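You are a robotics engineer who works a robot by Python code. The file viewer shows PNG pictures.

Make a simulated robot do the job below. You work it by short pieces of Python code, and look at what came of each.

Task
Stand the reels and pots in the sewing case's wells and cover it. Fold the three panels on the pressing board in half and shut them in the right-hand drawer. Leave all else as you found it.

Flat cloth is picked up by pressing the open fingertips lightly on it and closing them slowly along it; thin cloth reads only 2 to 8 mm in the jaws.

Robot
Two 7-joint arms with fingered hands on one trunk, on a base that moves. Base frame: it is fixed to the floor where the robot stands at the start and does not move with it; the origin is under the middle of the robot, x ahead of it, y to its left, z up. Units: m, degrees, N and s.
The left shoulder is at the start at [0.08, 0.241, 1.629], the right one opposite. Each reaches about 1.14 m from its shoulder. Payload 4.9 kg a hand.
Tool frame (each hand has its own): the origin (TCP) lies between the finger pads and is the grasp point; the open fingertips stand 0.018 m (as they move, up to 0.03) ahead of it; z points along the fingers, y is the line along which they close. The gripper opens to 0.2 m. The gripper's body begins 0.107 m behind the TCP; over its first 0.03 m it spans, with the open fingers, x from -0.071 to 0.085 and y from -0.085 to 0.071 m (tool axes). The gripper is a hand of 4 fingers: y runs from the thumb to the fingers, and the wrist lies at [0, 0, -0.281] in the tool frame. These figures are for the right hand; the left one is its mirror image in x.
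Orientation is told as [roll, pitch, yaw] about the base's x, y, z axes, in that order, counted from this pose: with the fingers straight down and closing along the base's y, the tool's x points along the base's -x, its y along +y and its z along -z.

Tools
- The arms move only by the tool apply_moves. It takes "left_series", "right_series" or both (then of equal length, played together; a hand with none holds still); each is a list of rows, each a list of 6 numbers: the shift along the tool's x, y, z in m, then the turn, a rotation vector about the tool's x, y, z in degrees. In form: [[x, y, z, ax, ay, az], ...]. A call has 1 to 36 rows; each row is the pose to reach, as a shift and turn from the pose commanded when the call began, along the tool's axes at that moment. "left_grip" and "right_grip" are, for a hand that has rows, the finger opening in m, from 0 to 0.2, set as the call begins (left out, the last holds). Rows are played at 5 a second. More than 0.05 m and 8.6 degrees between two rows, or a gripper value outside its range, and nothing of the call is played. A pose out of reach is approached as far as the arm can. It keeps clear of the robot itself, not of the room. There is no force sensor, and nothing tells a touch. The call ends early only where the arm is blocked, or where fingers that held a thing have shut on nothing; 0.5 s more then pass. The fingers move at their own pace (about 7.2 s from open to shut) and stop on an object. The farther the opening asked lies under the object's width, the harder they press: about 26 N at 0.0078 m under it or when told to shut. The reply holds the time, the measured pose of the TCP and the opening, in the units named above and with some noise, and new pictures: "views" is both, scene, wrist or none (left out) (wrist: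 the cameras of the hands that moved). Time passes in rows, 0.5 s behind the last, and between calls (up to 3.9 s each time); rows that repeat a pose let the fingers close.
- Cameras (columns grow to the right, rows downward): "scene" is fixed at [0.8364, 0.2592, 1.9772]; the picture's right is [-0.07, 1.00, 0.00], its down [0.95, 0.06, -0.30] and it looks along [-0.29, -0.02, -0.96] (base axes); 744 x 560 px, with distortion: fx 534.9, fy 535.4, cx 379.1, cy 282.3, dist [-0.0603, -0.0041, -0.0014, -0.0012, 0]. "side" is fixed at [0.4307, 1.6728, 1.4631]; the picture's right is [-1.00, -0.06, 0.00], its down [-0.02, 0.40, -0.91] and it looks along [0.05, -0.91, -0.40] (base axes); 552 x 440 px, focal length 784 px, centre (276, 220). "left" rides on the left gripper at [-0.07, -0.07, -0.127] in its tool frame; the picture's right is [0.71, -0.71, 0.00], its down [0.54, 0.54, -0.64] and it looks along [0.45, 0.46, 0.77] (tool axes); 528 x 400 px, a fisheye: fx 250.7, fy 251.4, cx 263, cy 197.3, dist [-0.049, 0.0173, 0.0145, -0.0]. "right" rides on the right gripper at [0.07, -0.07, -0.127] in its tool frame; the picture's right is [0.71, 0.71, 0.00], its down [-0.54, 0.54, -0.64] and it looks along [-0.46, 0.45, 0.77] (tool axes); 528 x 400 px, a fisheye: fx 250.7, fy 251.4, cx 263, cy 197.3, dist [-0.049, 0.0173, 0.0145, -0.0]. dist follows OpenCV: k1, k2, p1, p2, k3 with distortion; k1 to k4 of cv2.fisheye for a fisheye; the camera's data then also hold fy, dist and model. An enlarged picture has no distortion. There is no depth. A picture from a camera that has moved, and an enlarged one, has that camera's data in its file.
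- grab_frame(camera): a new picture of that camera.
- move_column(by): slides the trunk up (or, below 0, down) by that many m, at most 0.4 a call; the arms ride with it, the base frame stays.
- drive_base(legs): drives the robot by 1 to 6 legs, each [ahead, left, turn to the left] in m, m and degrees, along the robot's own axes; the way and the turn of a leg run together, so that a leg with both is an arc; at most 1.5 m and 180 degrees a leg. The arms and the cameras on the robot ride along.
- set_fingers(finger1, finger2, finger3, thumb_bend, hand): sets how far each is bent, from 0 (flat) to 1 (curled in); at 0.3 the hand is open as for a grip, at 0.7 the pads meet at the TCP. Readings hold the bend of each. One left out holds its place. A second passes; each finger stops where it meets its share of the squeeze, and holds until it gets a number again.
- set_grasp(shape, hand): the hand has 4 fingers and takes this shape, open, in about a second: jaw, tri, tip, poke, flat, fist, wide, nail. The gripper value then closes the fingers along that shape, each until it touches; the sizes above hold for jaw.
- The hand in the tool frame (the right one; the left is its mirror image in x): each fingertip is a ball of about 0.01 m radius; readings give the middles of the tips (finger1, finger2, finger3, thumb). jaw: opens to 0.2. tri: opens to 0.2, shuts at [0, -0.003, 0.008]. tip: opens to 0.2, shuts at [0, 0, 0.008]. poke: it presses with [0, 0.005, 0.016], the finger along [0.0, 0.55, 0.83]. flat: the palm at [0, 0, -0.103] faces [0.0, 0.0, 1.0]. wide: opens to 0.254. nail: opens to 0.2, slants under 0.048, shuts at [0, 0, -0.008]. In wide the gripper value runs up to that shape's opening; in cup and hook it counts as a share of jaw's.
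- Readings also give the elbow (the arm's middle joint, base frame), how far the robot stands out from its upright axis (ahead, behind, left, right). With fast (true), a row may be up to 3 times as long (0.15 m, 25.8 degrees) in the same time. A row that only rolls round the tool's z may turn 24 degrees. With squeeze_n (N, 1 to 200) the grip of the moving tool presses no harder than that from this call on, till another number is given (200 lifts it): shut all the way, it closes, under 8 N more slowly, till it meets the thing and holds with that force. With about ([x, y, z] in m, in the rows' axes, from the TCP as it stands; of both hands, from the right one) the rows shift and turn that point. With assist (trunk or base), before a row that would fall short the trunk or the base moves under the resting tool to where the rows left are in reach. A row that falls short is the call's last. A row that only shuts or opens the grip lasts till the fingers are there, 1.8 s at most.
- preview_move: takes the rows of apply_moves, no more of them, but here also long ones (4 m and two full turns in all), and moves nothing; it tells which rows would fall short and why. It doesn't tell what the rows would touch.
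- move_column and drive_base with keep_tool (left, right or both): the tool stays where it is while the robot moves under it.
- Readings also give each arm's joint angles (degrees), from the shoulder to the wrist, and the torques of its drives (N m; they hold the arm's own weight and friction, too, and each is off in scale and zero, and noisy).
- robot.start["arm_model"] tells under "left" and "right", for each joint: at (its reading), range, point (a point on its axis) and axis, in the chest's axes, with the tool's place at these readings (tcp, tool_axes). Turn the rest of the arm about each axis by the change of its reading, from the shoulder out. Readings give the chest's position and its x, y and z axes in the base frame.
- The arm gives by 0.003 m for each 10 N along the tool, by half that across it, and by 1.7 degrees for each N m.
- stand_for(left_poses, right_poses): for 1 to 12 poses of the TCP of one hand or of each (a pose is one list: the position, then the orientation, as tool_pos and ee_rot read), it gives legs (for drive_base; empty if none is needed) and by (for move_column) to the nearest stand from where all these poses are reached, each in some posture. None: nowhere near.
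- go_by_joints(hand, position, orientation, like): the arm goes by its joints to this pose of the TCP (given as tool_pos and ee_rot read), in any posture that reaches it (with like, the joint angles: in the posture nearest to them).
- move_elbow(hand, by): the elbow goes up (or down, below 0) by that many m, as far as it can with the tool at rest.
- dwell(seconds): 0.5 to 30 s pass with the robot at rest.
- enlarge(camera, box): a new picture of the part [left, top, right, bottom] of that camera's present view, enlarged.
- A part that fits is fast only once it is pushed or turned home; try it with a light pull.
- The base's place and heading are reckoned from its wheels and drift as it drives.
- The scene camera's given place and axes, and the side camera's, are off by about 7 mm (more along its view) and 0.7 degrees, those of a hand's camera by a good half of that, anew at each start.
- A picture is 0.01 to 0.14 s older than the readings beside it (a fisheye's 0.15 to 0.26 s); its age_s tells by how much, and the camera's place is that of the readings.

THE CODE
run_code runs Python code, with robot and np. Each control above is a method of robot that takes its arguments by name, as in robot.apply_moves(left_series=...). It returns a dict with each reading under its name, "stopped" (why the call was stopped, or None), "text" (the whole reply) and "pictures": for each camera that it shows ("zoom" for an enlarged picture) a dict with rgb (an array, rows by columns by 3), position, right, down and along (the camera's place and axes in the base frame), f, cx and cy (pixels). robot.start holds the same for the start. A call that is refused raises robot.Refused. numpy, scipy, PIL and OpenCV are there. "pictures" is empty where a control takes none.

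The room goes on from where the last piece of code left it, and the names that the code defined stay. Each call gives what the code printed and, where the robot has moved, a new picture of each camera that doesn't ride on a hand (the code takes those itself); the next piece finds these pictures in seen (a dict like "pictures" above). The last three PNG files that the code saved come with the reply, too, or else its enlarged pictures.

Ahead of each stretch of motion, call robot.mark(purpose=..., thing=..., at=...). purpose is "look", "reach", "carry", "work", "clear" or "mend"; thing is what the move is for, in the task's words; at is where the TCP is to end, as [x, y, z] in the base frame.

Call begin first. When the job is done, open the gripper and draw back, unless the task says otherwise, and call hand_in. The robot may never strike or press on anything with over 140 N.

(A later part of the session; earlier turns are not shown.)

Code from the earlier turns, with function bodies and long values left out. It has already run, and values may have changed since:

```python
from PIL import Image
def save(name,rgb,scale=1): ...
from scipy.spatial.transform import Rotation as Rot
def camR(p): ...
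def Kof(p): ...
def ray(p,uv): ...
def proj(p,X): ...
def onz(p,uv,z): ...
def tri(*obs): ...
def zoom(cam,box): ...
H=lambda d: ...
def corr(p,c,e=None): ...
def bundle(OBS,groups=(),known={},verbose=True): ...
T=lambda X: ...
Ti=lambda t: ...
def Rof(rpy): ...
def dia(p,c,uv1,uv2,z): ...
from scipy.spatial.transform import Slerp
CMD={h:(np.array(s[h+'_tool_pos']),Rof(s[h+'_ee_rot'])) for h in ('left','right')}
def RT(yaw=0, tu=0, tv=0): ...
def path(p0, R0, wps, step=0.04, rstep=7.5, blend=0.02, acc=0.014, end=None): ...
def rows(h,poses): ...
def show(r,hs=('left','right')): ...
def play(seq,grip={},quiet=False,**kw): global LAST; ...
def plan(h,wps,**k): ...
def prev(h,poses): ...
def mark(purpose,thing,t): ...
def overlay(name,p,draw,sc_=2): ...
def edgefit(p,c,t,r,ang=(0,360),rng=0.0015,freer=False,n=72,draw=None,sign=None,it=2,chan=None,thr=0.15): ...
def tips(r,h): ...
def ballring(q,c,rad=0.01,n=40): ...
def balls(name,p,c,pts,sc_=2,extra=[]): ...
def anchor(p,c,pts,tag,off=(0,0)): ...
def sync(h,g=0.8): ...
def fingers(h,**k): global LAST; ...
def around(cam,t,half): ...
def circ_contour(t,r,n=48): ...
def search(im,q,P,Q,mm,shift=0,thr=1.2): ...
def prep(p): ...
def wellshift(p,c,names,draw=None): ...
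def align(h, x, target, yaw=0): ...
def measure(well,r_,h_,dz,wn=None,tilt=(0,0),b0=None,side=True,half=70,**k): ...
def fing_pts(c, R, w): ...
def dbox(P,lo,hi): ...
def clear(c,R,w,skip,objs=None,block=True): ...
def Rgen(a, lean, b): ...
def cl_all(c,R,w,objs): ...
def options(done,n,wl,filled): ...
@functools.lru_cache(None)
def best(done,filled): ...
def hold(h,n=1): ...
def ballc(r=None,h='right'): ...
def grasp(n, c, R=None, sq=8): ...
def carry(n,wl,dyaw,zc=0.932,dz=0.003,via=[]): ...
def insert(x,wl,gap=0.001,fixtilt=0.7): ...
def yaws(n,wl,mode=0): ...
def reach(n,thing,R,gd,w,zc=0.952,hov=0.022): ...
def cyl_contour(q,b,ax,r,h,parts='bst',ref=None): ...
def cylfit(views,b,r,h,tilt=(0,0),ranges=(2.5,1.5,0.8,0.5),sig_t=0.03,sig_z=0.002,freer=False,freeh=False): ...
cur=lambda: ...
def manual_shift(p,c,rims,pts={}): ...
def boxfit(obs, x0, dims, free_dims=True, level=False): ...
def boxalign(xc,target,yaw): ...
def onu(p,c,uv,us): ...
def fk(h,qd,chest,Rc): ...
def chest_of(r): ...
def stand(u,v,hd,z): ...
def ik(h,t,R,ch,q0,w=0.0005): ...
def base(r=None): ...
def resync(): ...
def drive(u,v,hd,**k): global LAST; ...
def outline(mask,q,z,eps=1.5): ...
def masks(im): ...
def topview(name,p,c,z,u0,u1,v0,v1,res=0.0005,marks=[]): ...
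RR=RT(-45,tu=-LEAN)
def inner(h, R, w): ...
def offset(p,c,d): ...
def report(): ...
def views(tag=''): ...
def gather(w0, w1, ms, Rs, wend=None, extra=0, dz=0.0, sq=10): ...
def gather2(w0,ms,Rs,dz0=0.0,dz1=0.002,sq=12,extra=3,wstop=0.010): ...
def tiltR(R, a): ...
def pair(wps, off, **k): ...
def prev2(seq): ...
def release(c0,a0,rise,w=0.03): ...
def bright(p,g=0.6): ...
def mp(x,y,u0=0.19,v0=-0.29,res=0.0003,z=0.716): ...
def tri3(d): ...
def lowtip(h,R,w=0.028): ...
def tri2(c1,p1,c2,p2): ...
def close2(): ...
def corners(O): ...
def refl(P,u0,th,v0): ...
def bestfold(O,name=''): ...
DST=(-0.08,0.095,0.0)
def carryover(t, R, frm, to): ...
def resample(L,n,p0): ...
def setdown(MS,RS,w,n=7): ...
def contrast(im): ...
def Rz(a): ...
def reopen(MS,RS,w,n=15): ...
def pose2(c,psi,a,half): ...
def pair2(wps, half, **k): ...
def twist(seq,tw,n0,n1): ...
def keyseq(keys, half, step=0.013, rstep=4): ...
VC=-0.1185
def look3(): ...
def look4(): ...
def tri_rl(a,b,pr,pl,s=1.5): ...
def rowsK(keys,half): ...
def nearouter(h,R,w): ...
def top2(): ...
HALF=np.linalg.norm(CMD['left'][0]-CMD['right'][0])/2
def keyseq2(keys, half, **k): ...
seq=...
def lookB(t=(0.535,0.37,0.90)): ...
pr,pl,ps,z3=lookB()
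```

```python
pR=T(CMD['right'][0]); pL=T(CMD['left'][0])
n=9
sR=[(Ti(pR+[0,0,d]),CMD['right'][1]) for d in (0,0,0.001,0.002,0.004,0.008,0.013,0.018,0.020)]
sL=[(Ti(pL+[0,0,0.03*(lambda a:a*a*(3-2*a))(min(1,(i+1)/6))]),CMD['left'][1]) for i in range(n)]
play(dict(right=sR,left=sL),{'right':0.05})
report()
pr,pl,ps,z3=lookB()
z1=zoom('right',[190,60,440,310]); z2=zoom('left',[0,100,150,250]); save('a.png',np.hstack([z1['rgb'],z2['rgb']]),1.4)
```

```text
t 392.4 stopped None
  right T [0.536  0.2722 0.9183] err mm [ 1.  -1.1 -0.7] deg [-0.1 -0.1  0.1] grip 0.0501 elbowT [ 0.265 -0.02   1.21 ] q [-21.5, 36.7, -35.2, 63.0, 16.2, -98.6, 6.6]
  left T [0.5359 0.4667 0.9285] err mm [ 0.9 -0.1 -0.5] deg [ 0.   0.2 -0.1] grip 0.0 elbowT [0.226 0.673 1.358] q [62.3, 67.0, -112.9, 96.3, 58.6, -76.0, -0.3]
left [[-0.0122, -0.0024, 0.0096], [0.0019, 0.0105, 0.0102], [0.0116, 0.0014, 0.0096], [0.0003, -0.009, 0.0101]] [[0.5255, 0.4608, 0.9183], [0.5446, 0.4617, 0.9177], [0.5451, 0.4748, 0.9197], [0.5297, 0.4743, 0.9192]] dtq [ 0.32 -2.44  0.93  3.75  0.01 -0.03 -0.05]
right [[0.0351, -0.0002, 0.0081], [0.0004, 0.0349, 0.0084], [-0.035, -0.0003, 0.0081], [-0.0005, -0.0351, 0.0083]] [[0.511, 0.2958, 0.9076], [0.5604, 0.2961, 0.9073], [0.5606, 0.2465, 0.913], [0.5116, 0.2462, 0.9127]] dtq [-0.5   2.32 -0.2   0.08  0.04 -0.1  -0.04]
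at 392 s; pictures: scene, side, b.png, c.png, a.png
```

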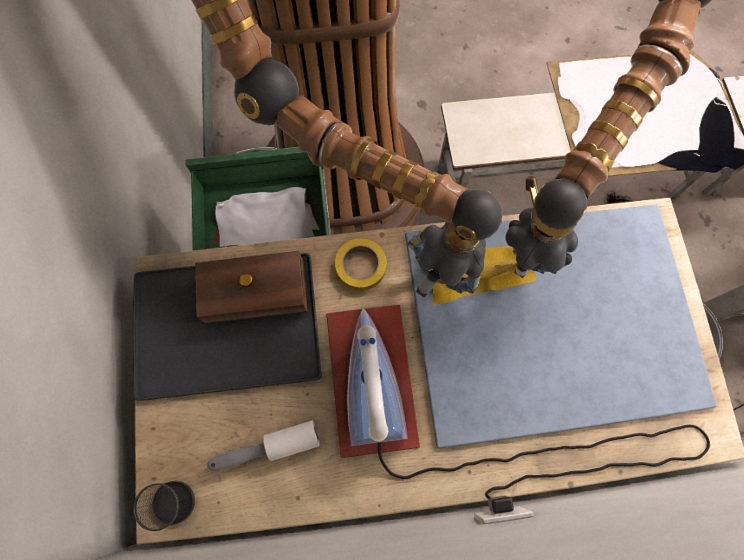

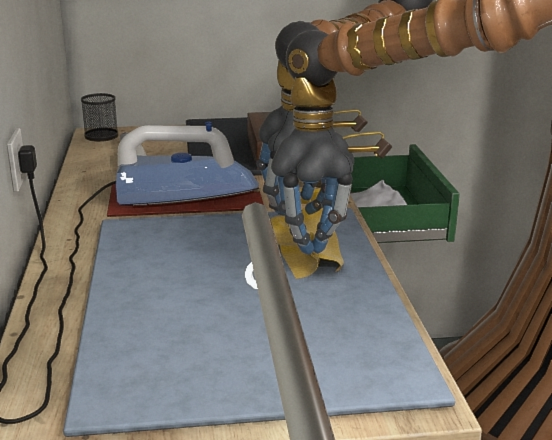

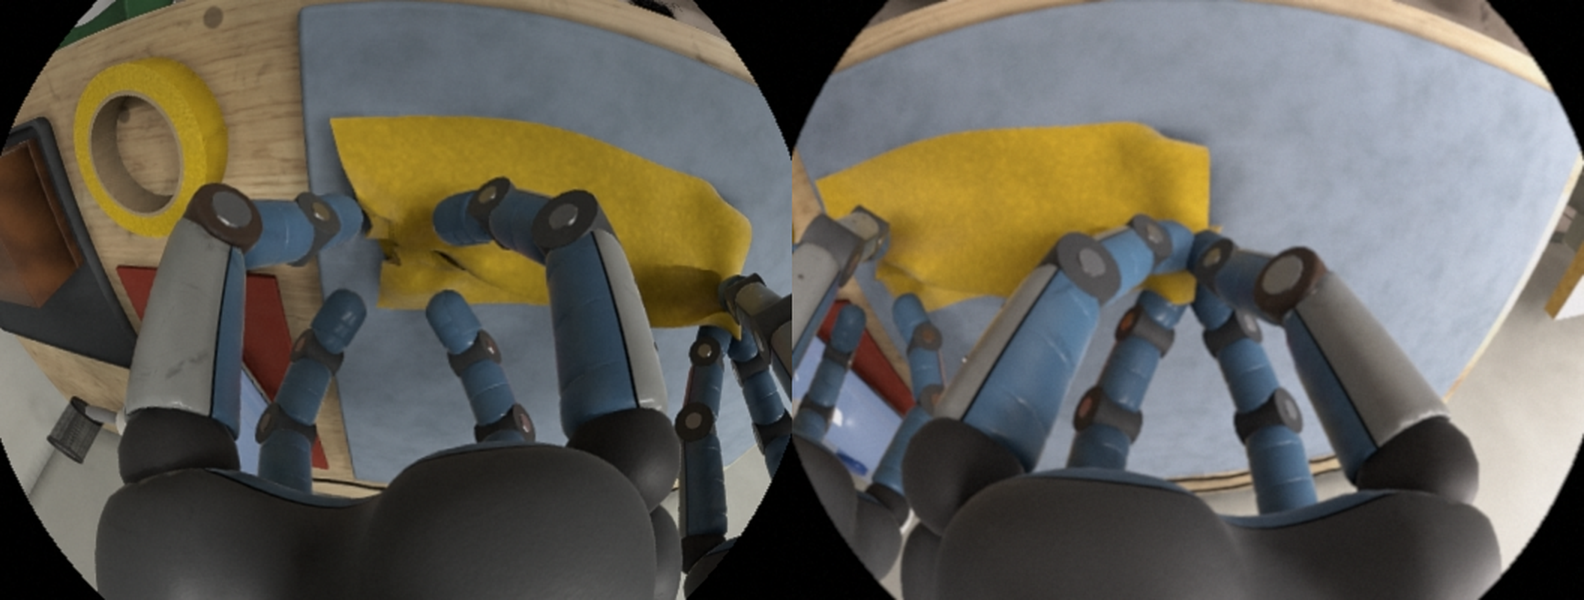

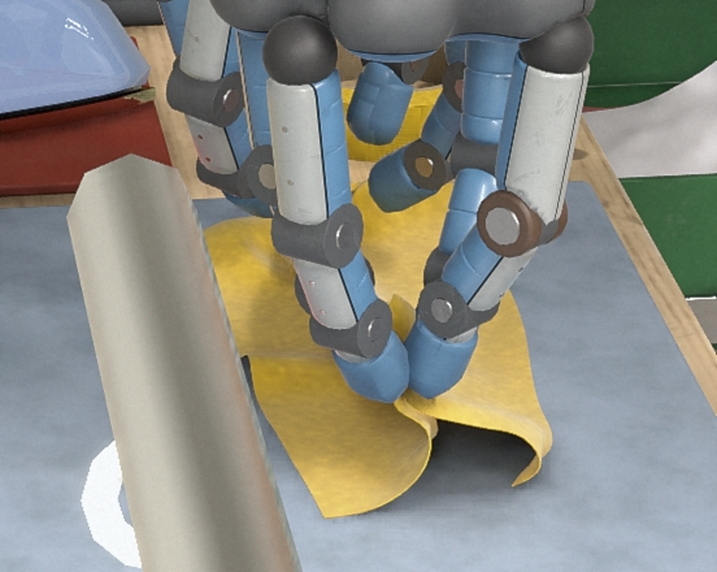

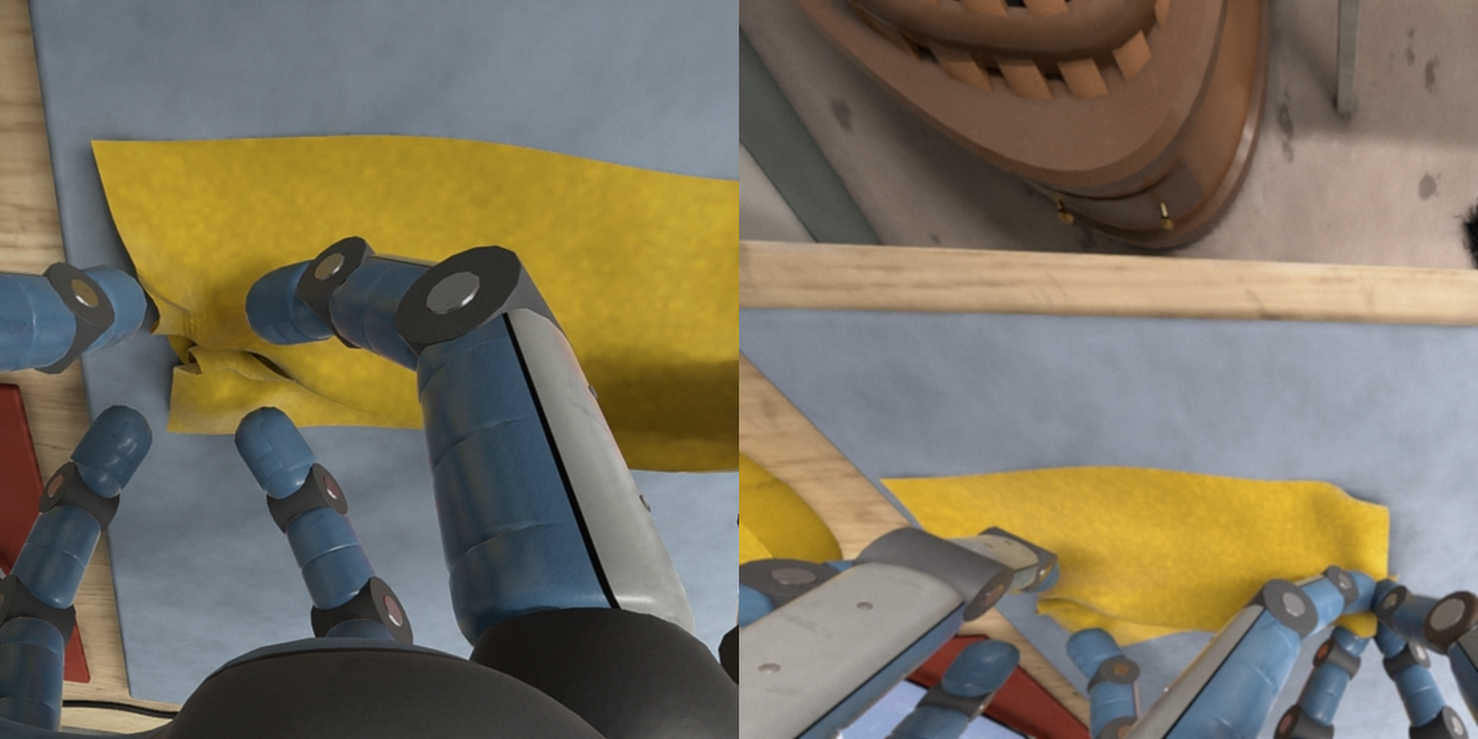

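```python
pR=T(CMD['right'][0]); pL=T(CMD['left'][0])
sL=[(Ti(pL+np.array([0.004,0.012,0.026])*a),CMD['left'][1]) for a in (0.15,0.45,0.8,1)]
sR=[(Ti(pR+np.array([0.0,0.008,0.012])*a),CMD['right'][1]) for a in (0.15,0.45,0.8,1)]
play(dict(right=sR,left=sL))
pr,pl,ps,z3=lookB()
topview('a.png',pr,'right',0.874,0.44,0.64,0.22,0.52,res=0.0003)
```

```text
t 393.5 stopped None
  right T [0.5361 0.2806 0.9312] err mm [ 1.1 -0.7  0.2] deg [-0.1 -0.1  0.1] grip 0.0501 elbowT [ 0.268 -0.014  1.214] q [-22.3, 37.6, -34.9, 63.3, 16.5, -99.8, 7.2]
  left T [0.5394 0.4785 0.9549] err mm [ 0.4 -0.2 -0.1] deg [-0.1  0.1 -0.1] grip 0.0 elbowT [0.222 0.683 1.372] q [63.4, 68.8, -111.3, 98.0, 60.3, -77.6, -1.2]
at 394 s; pictures: scene, side, b.png, c.png, a.png
```

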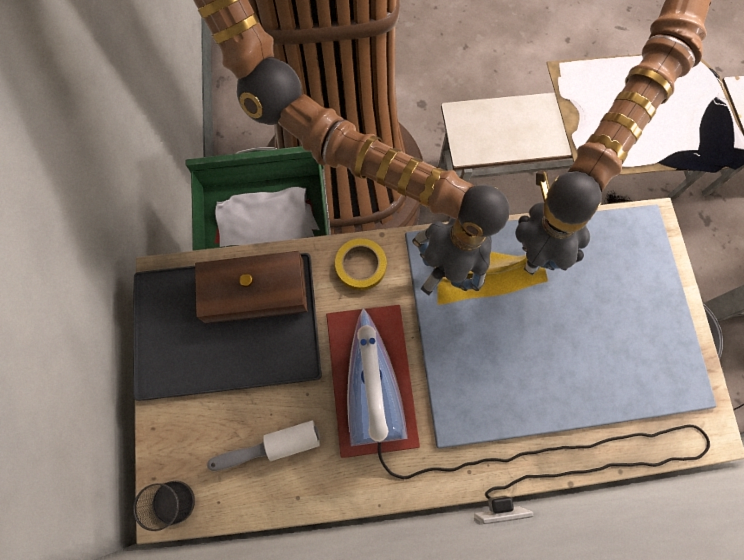

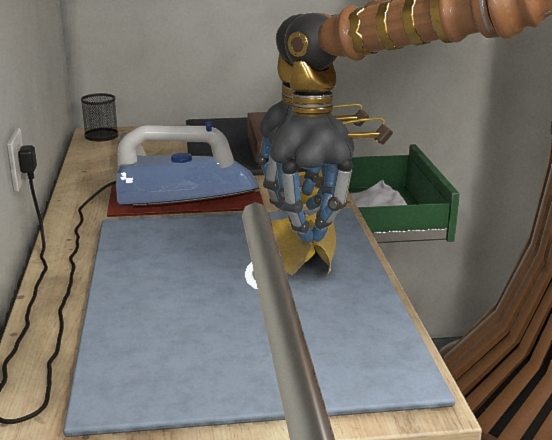

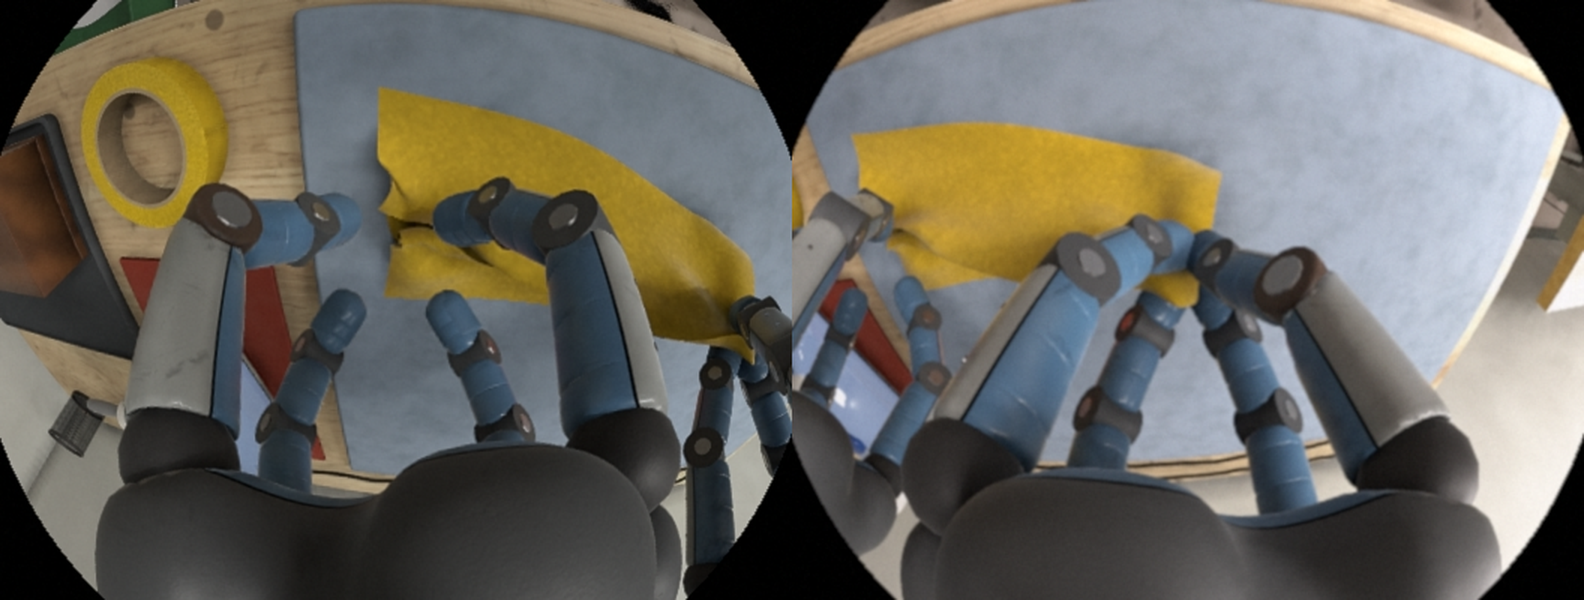

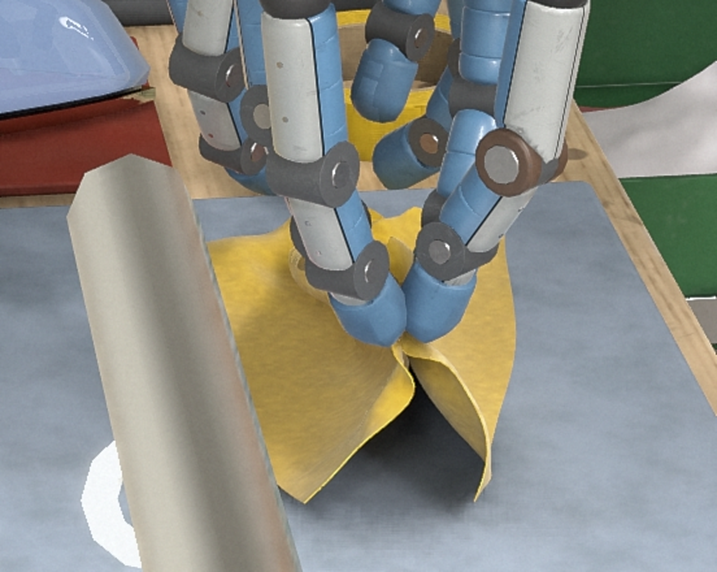

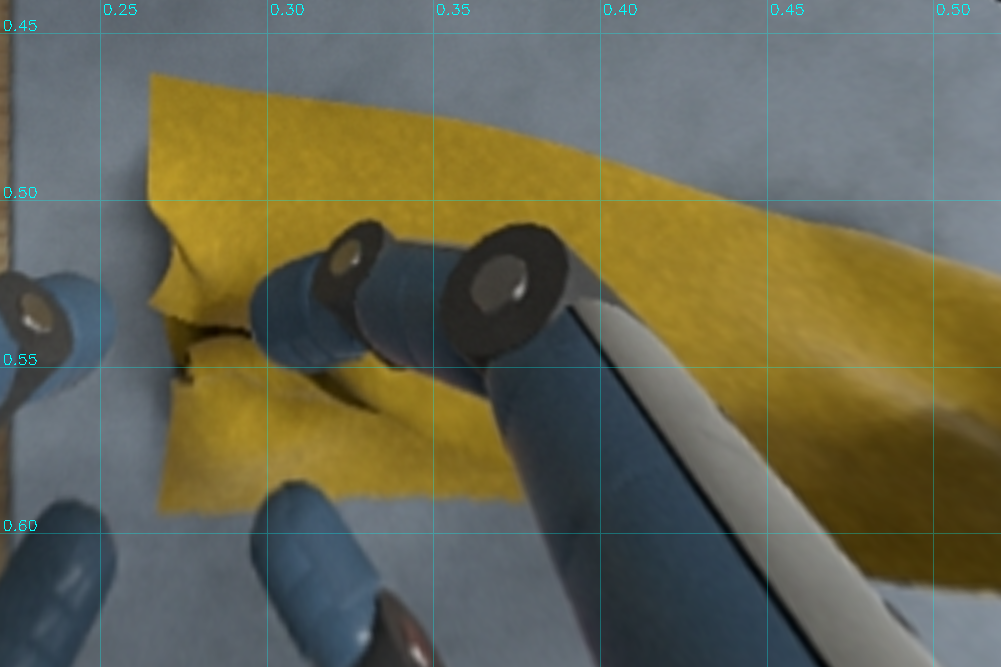

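```python
pR=T(CMD['right'][0]); pL=T(CMD['left'][0])
sL=plan('left',[((0.562,0.492,0.945),None),((0.566,0.515,0.927),None),((0.556,0.542,0.908),None)],step=0.009,acc=0.004,blend=0.008)
sR=resample(plan('right',[((0.538,0.31,0.93),None)],step=0.004,acc=0.002),len(sL),CMD['right'])
print(len(sL))
play(dict(right=sR,left=sL),{'right':0.10})
pr,pl,ps,z3=lookB((0.55,0.45,0.90))
topview('a1.png',pr,'right',0.874,0.43,0.67,0.27,0.62,res=0.0004); topview('a2.png',pl,'left',0.874,0.43,0.67,0.27,0.62,res=0.0004)
im=np.hstack([np.array(Image.open('a1.png')),np.array(Image.open('a2.png'))]); B=np.array(Image.open('b.png')); C_=np.array(Image.open('c.png')); save('a.png',im,1); save('b.png',B,1); save('c.png',C_,1)
```

```text
13
t 396.5 stopped None
  right T [0.5387 0.3094 0.9296] err mm [ 0.7 -0.6 -0.4] deg [-0.1 -0.1  0.1] grip 0.0993 elbowT [0.276 0.011 1.233] q [-26.0, 40.9, -34.2, 57.0, 17.7, -97.1, 8.4]
  left T [0.5568 0.5417 0.908 ] err mm [ 0.8 -0.3  0. ] deg [-0.1  0.1 -0.1] grip 0.0 elbowT [0.216 0.682 1.361] q [64.1, 67.4, -112.8, 87.4, 61.1, -71.3, -10.3]
at 396 s; pictures: scene, side, a.png, b.png, c.png
```

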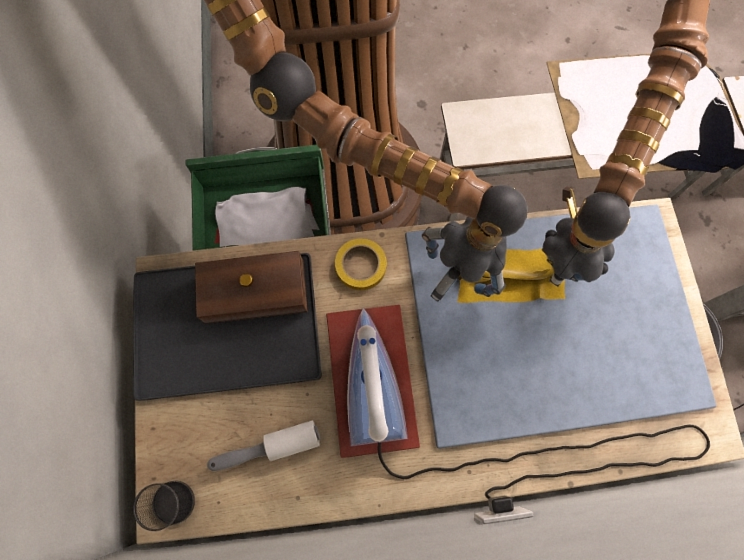

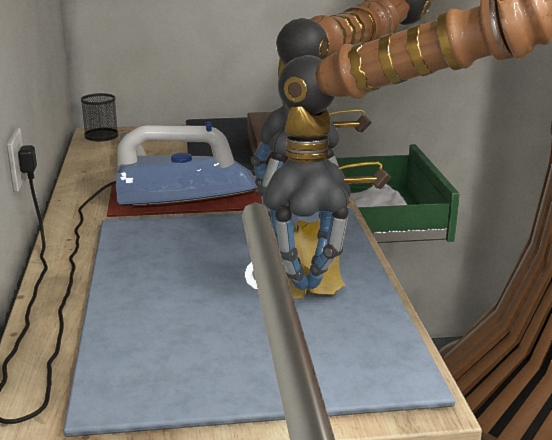

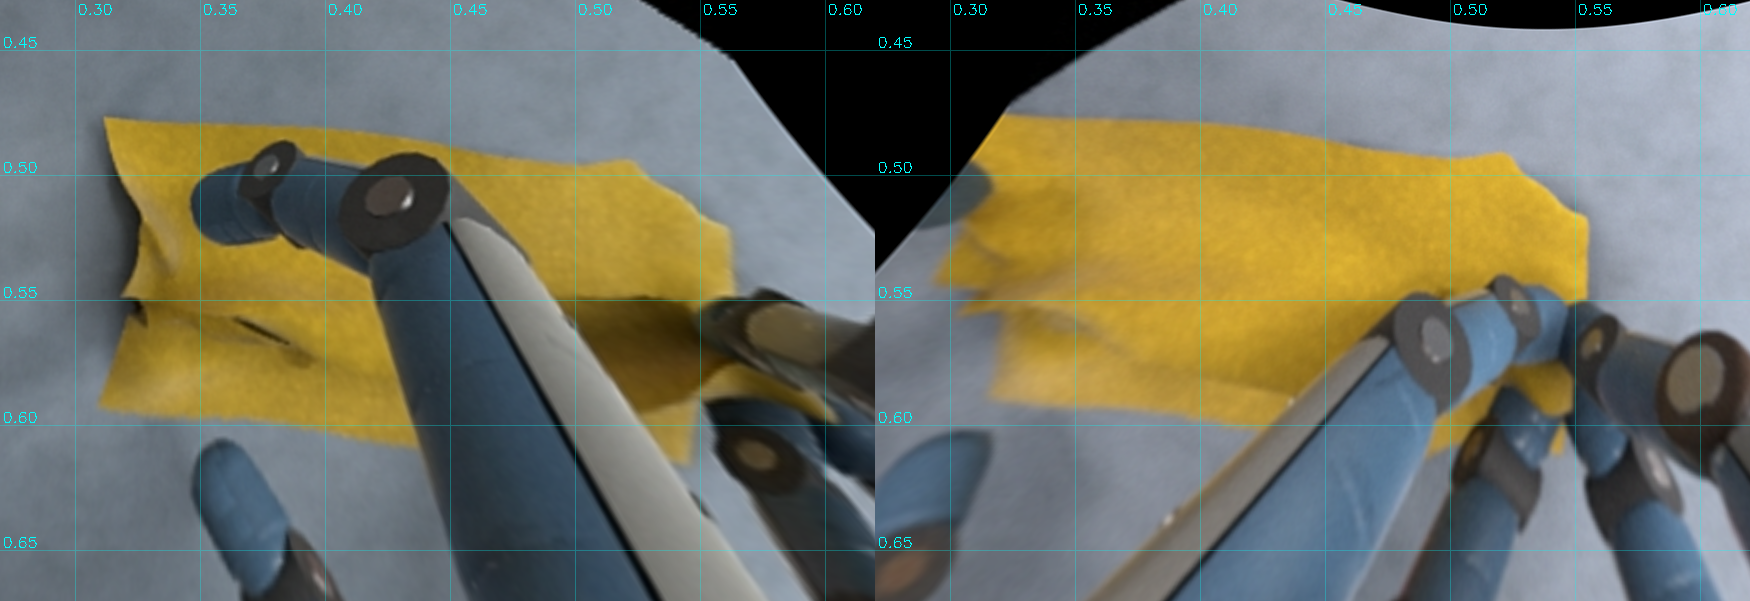

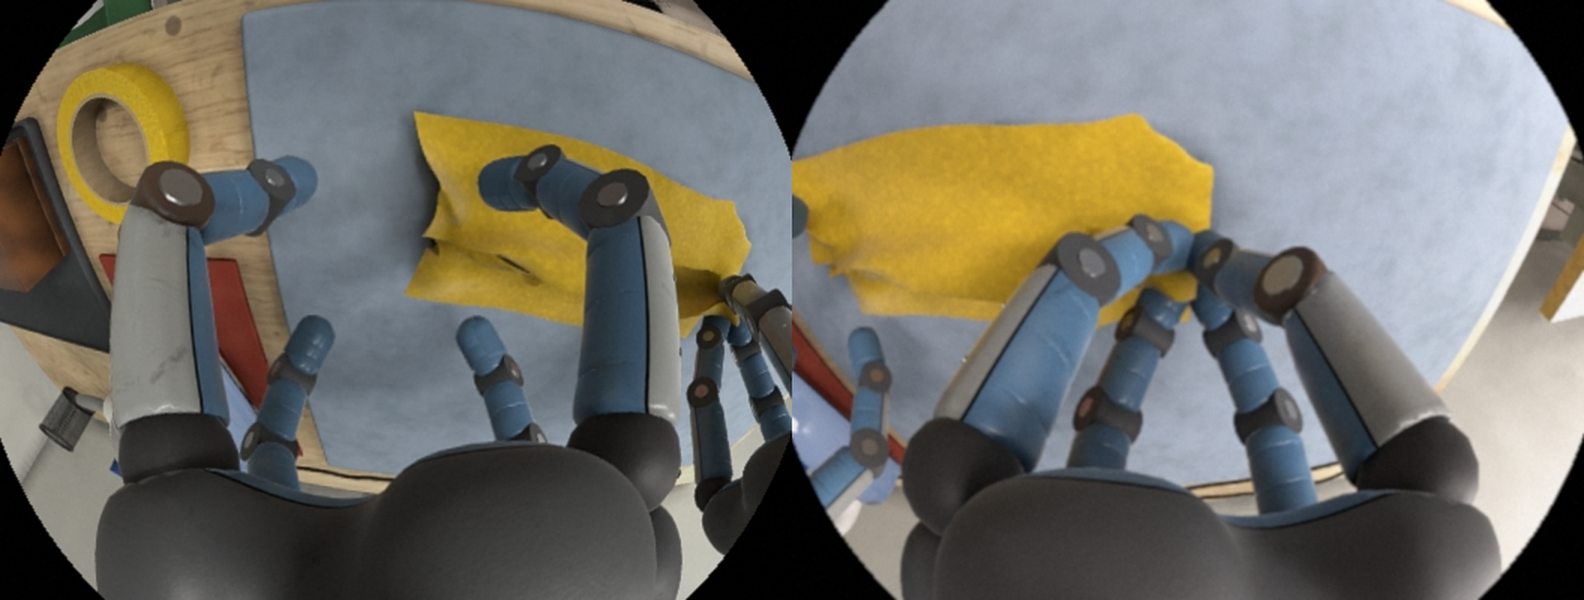

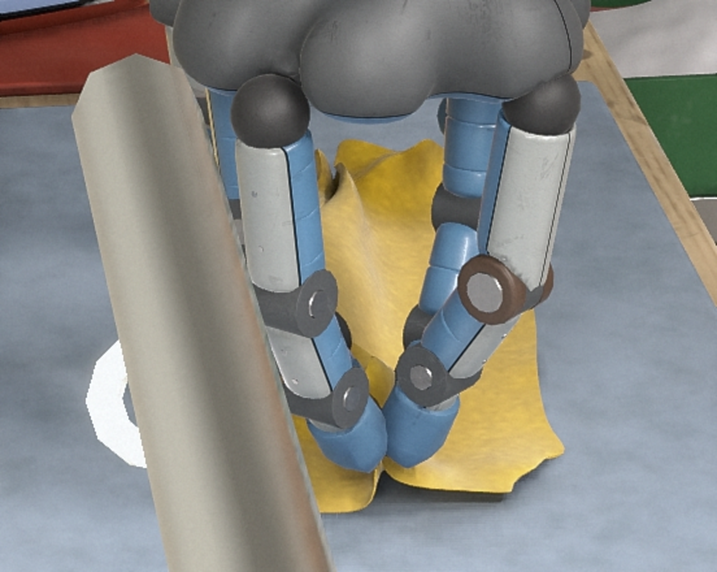

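```python
sL=plan('left',[((0.552,0.54,0.935),None),((0.545,0.538,0.963),None)],step=0.014,acc=0.005,blend=0.008)
sR=resample(plan('right',[((0.538,0.315,0.925),None)],step=0.004,acc=0.002),len(sL),CMD['right'])
play(dict(right=sR,left=sL),{'right':0.075})
def lookC():
    pr=robot.grab_frame(camera='right')['pictures']['right']; pl=robot.grab_frame(camera='left')['pictures']['left']
    topview('a1.png',pr,'right',0.874,0.41,0.67,0.27,0.62,res=0.0004); topview('a2.png',pl,'left',0.874,0.41,0.67,0.27,0.62,res=0.0004)
    im=np.hstack([np.array(Image.open('a1.png')),np.array(Image.open('a2.png'))])
    z3=around('side',np.array((0.55,0.45,0.91)),65); z1=zoom('right',[170,50,450,330])
    save('a.png',im,1); save('b.png',z1['rgb'],1.6); save('c.png',z3['rgb'],1.3)
    return pr,pl
pr,pl=lookC()
```

```text
t 398.2 stopped None
  right T [0.5394 0.3144 0.9246] err mm [ 1.4 -0.6 -0.4] deg [-0.1 -0.1  0.1] grip 0.0741 elbowT [0.277 0.017 1.236] q [-26.8, 41.6, -34.0, 55.2, 17.9, -96.0, 8.5]
  left T [0.5461 0.538  0.9628] err mm [ 1.1  0.  -0.2] deg [ 0.   0.2 -0.1] grip 0.0 elbowT [0.205 0.701 1.389] q [66.6, 71.2, -111.2, 95.2, 63.1, -75.4, -7.6]
at 399 s; pictures: scene, side, a.png, b.png, c.png
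```

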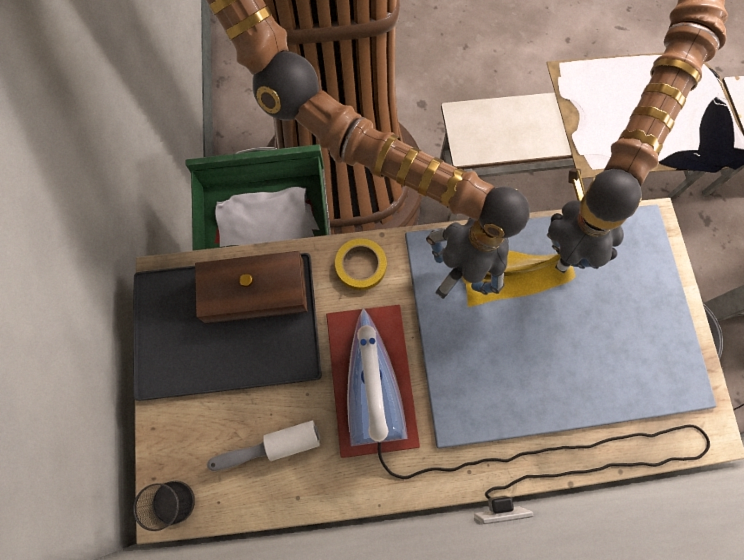

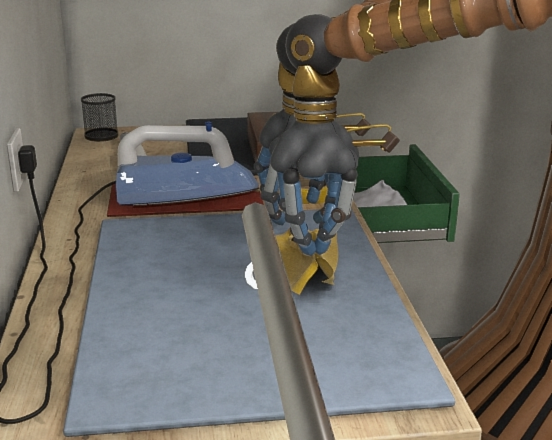

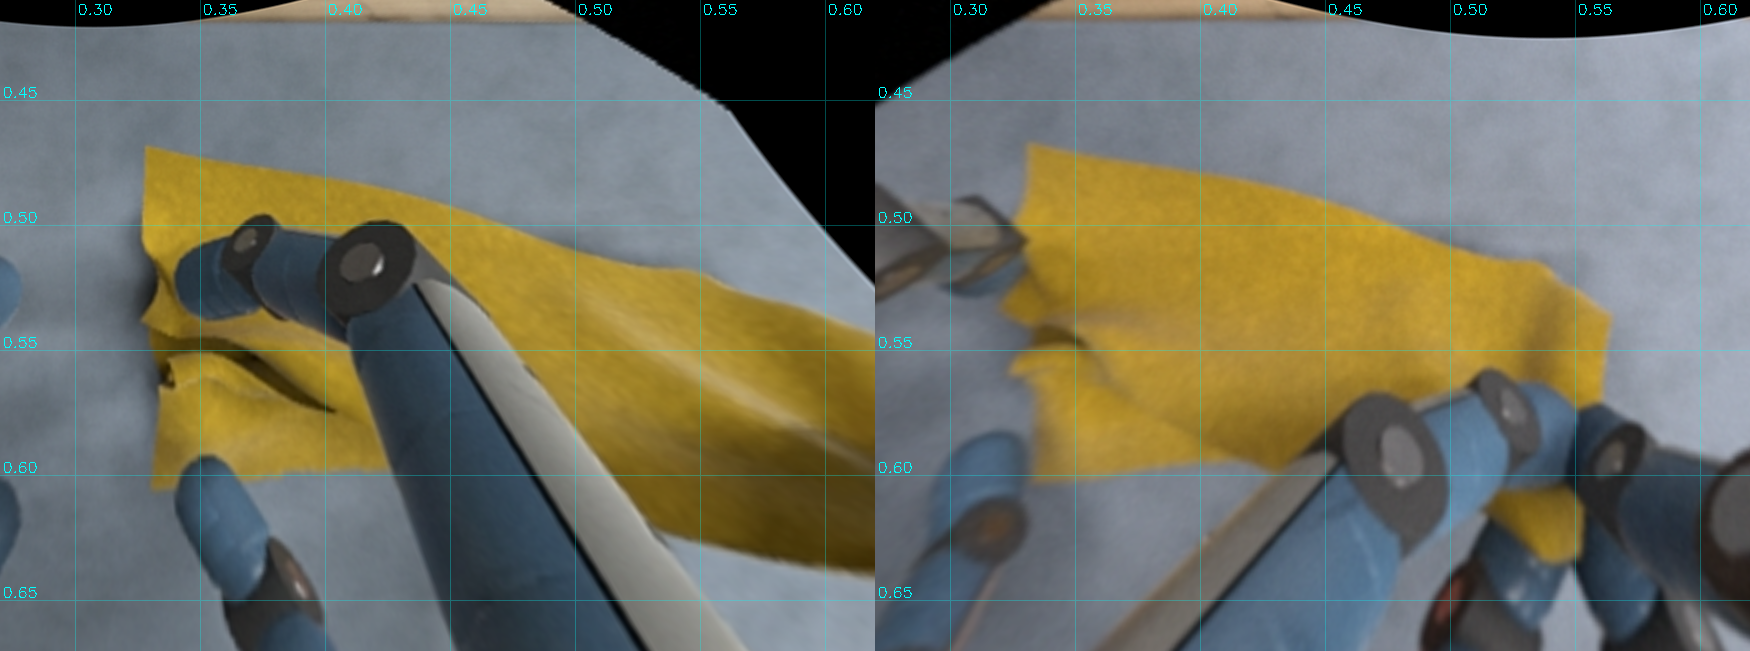

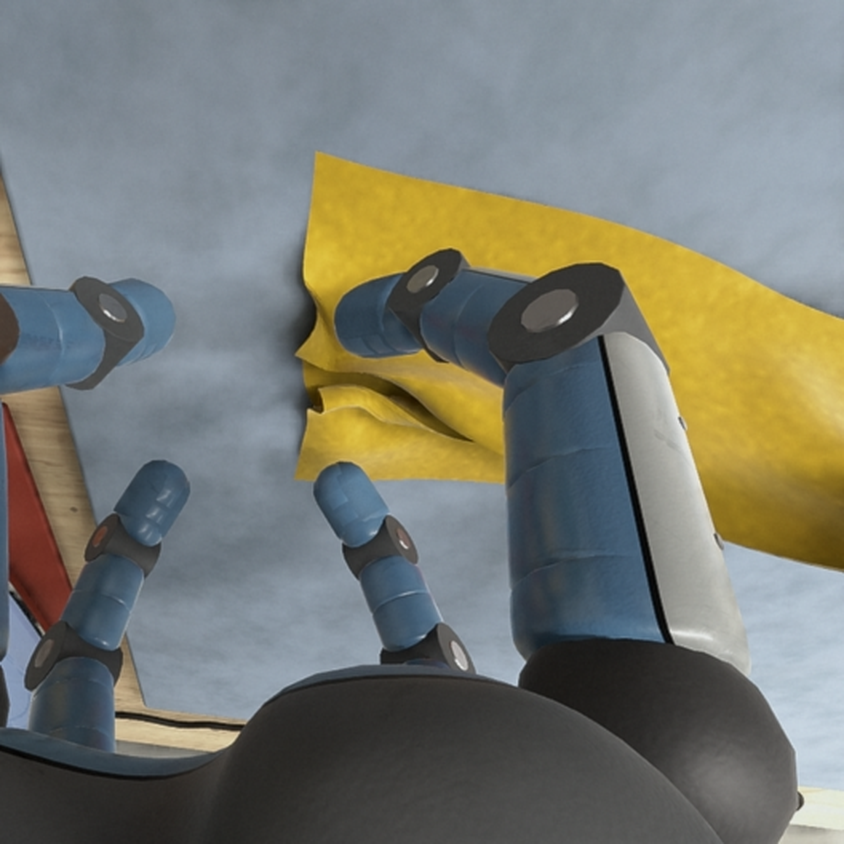

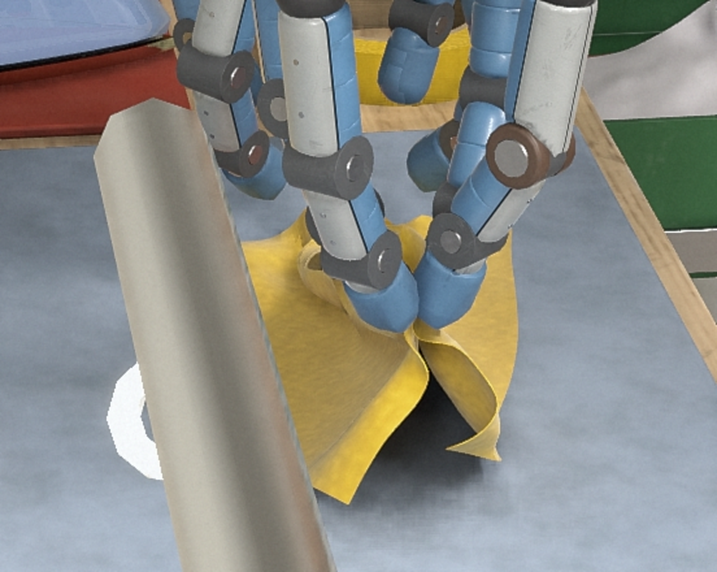

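```python
RS=dict(right=tiltR(RR,-0.3)); MS=dict(right=np.array([0.5445,0.360,0.8802])); W0=0.089
mark('mend','yellow panel',MS['right']-inner('right',RS['right'],0.2))
s=setdown(MS,RS,W0,n=6); play(s,{'right':W0},squeeze_n=30)
report()
n=int(np.ceil((0.2-W0)/0.00556)); ws=np.minimum(W0+0.00556*np.arange(1,n+1),0.2); pL=T(CMD['left'][0])
sR=[(Ti(MS['right']-inner('right',RS['right'],w)),RS['right']) for w in ws]
sL=[(Ti(pL+np.array([0,-0.014,-0.006])*((i+1)/n)**1.3),CMD['left'][1]) for i in range(n)]
play(dict(right=sR,left=sL),{'right':0.2})
report()
pr,pl=lookC()
```

```text
t 400.0 stopped None
  right T [0.5455 0.3236 0.8955] err mm [0.9 1.1 3.3] deg [ 0.5 -0.2  0. ] grip 0.0877 elbowT [0.28  0.033 1.248] q [-29.3, 43.7, -33.1, 46.5, 19.0, -89.7, 7.5]
left [[-0.0122, -0.0024, 0.0096], [0.0019, 0.0105, 0.0102], [0.0116, 0.0014, 0.0096], [0.0003, -0.009, 0.0101]] [[0.5352, 0.5319, 0.9528], [0.5543, 0.5328, 0.9522], [0.5548, 0.5459, 0.9542], [0.5394, 0.5454, 0.9536]] dtq [ 0.09 -1.62  1.81  2.51  0.06  0.09 -0.05]
right [[0.0539, -0.0009, 0.0075], [-0.0003, 0.0529, 0.0072], [-0.0538, -0.0001, 0.0081], [-0.0006, -0.0546, 0.0074]] [[0.5067, 0.3602, 0.8845], [0.5831, 0.3599, 0.8847], [0.5834, 0.2849, 0.891], [0.5073, 0.284, 0.892]] dtq [ 0.29  1.08 -1.07 -3.5  -0.15  0.09 -0.01]
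t 404.5 stopped None
  right T [0.5458 0.2844 0.8975] err mm [1.2 0.9 1.2] deg [ 0.6  0.1 -0.1] grip 0.1998 elbowT [ 0.275 -0.005  1.223] q [-23.2, 39.3, -35.4, 55.6, 18.4, -93.5, 6.5]
  left T [0.5463 0.5237 0.9569] err mm [ 1.3 -0.3 -0.1] deg [ 0.   0.2 -0.1] grip 0.0 elbowT [0.211 0.695 1.383] q [65.6, 70.3, -111.3, 95.1, 62.3, -75.6, -6.4]
left [[-0.0122, -0.0024, 0.0096], [0.0019, 0.0105, 0.0102], [0.0116, 0.0014, 0.0096], [0.0003, -0.009, 0.0101]] [[0.536, 0.5179, 0.9467], [0.555, 0.5187, 0.9461], [0.5555, 0.5319, 0.9481], [0.5402, 0.5313, 0.9476]] dtq [ 0.38 -1.62  1.45  2.73 -0.03 -0.03 -0.01]
right [[0.1098, 0.0004, 0.0079], [-0.0003, 0.1087, 0.0079], [-0.1097, -0.0002, 0.0084], [-0.0004, -0.1099, 0.0092]] [[0.4685, 0.3613, 0.8829], [0.6229, 0.3598, 0.8819], [0.6231, 0.2061, 0.8958], [0.4682, 0.206, 0.8962]] dtq [ 0.17  1.58 -0.52 -2.75 -0.33 -0.48 -0.04]
at 405 s; pictures: scene, side, a.png, b.png, c.png
```

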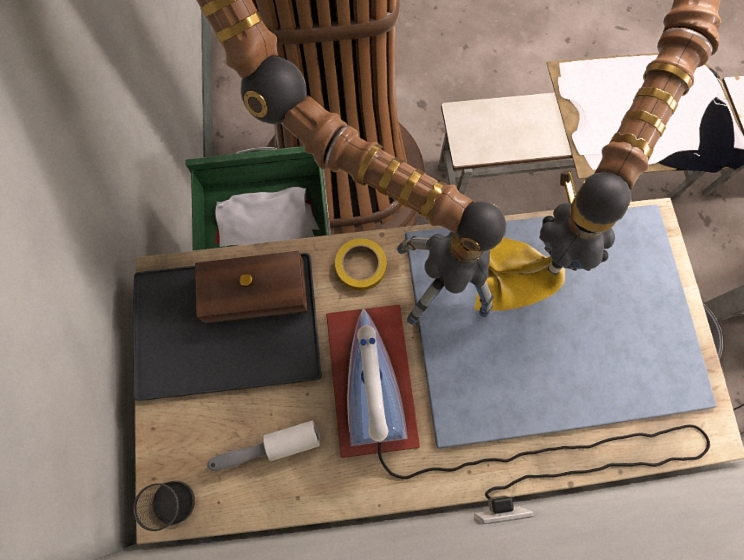

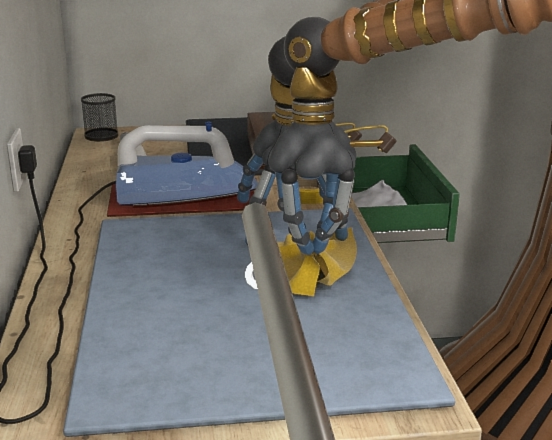

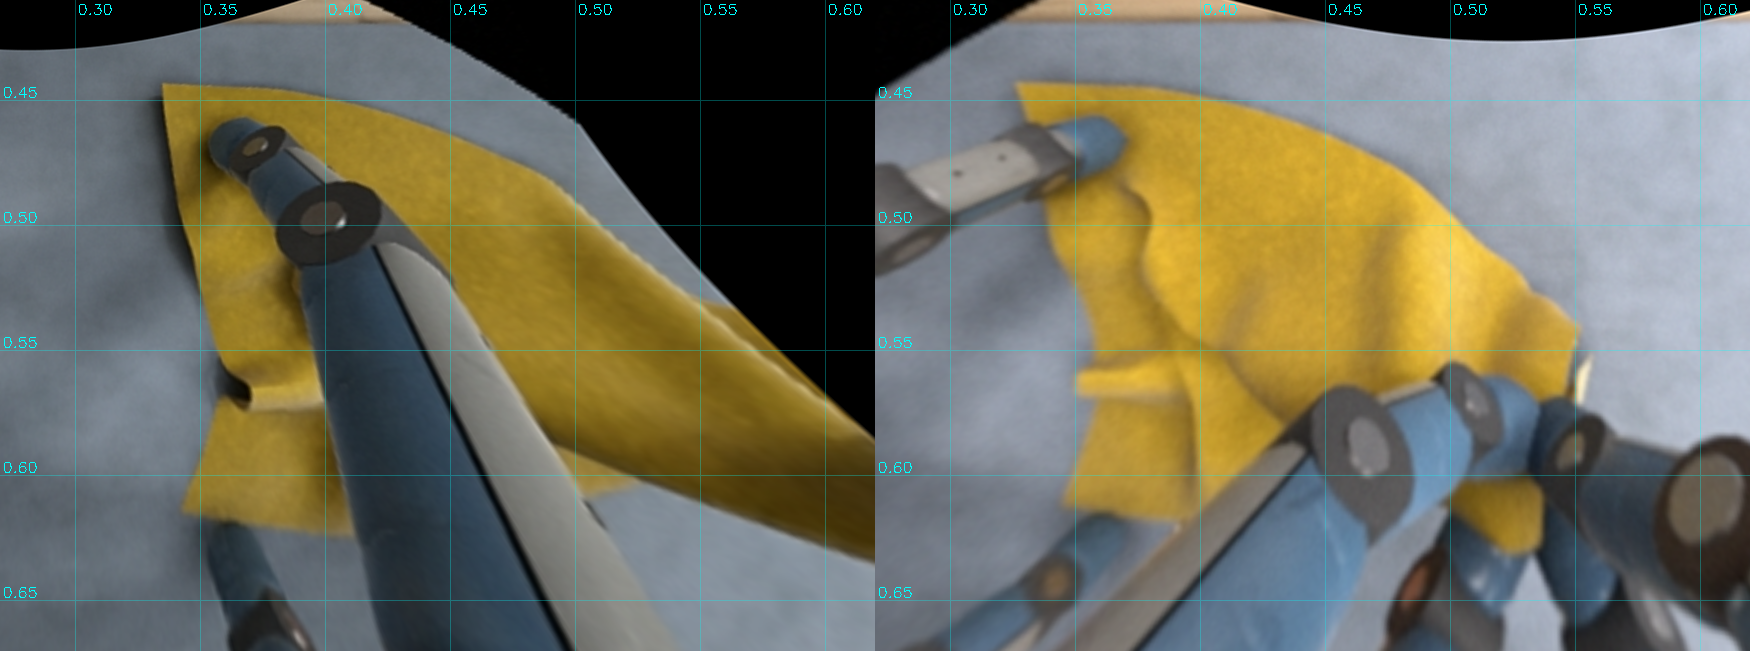

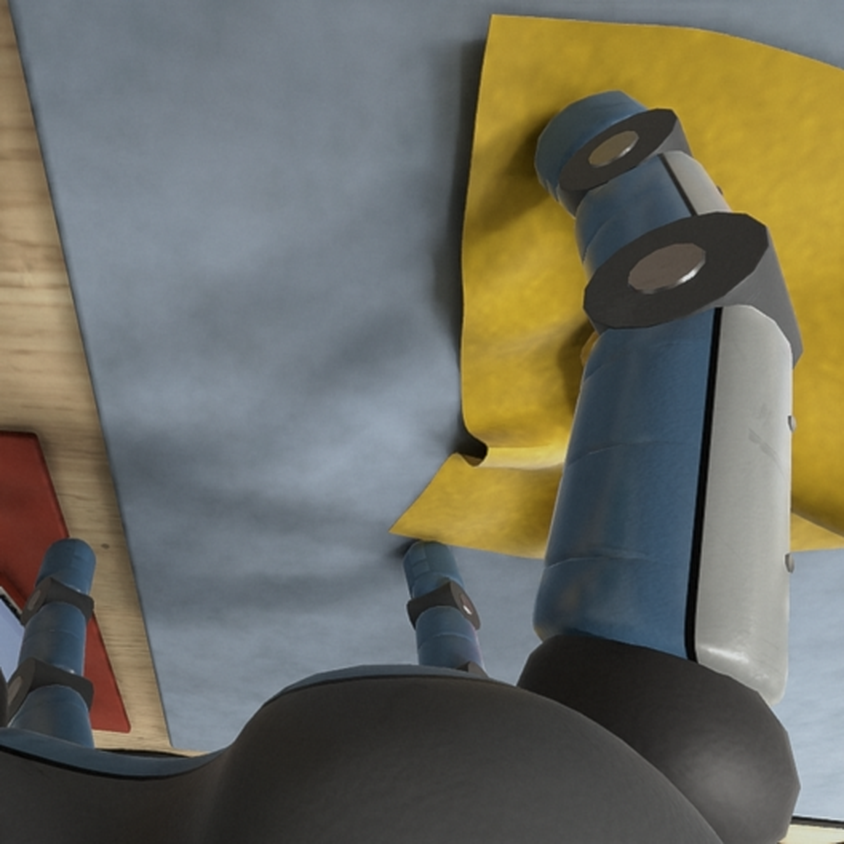

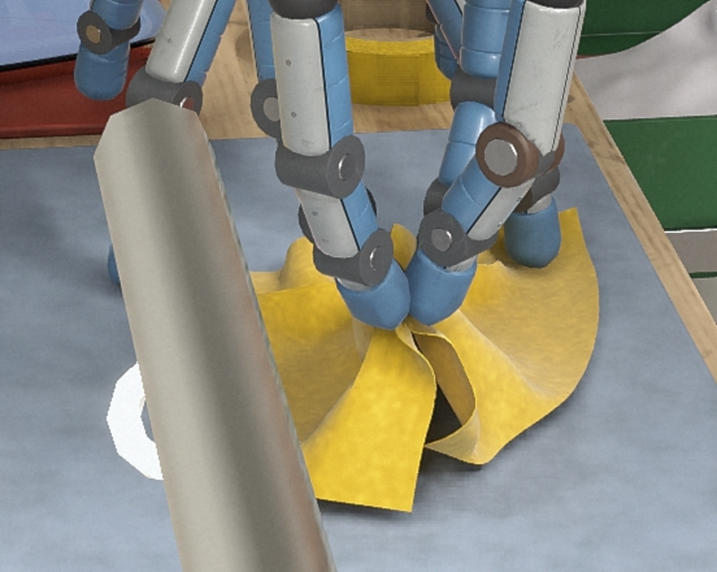

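```python
pR=T(CMD['right'][0]); pL=T(CMD['left'][0]); n=22
sm=lambda a:(lambda b:b*b*(3-2*b))(np.clip(a,0,1))
sR=[(Ti(pR+np.array([-0.005,0.035*sm((i-5)/16),0.045*sm((i+1)/6)])),RS['right']) for i in range(n)]
sL=[(Ti(pL+np.array([-0.006,0.018,0.04])*sm((i-2)/12)),CMD['left'][1]) for i in range(n)]
play(dict(right=sR,left=sL),{'right':0.075})
pr,pl=lookC()
```

```text
t 409.1 stopped None
  right T [0.5399 0.318  0.9411] err mm [ 0.3 -0.4 -0.2] deg [-0.  -0.1 -0. ] grip 0.0738 elbowT [0.281 0.016 1.24 ] q [-26.4, 42.2, -34.5, 56.5, 19.0, -97.7, 9.0]
  left T [0.5401 0.5421 0.9967] err mm [ 1.1  0.1 -0.3] deg [-0.1  0.1 -0.1] grip 0.0 elbowT [0.196 0.712 1.405] q [68.4, 73.0, -109.4, 98.9, 64.4, -78.1, -7.3]
at 409 s; pictures: scene, side, a.png, b.png, c.png
```

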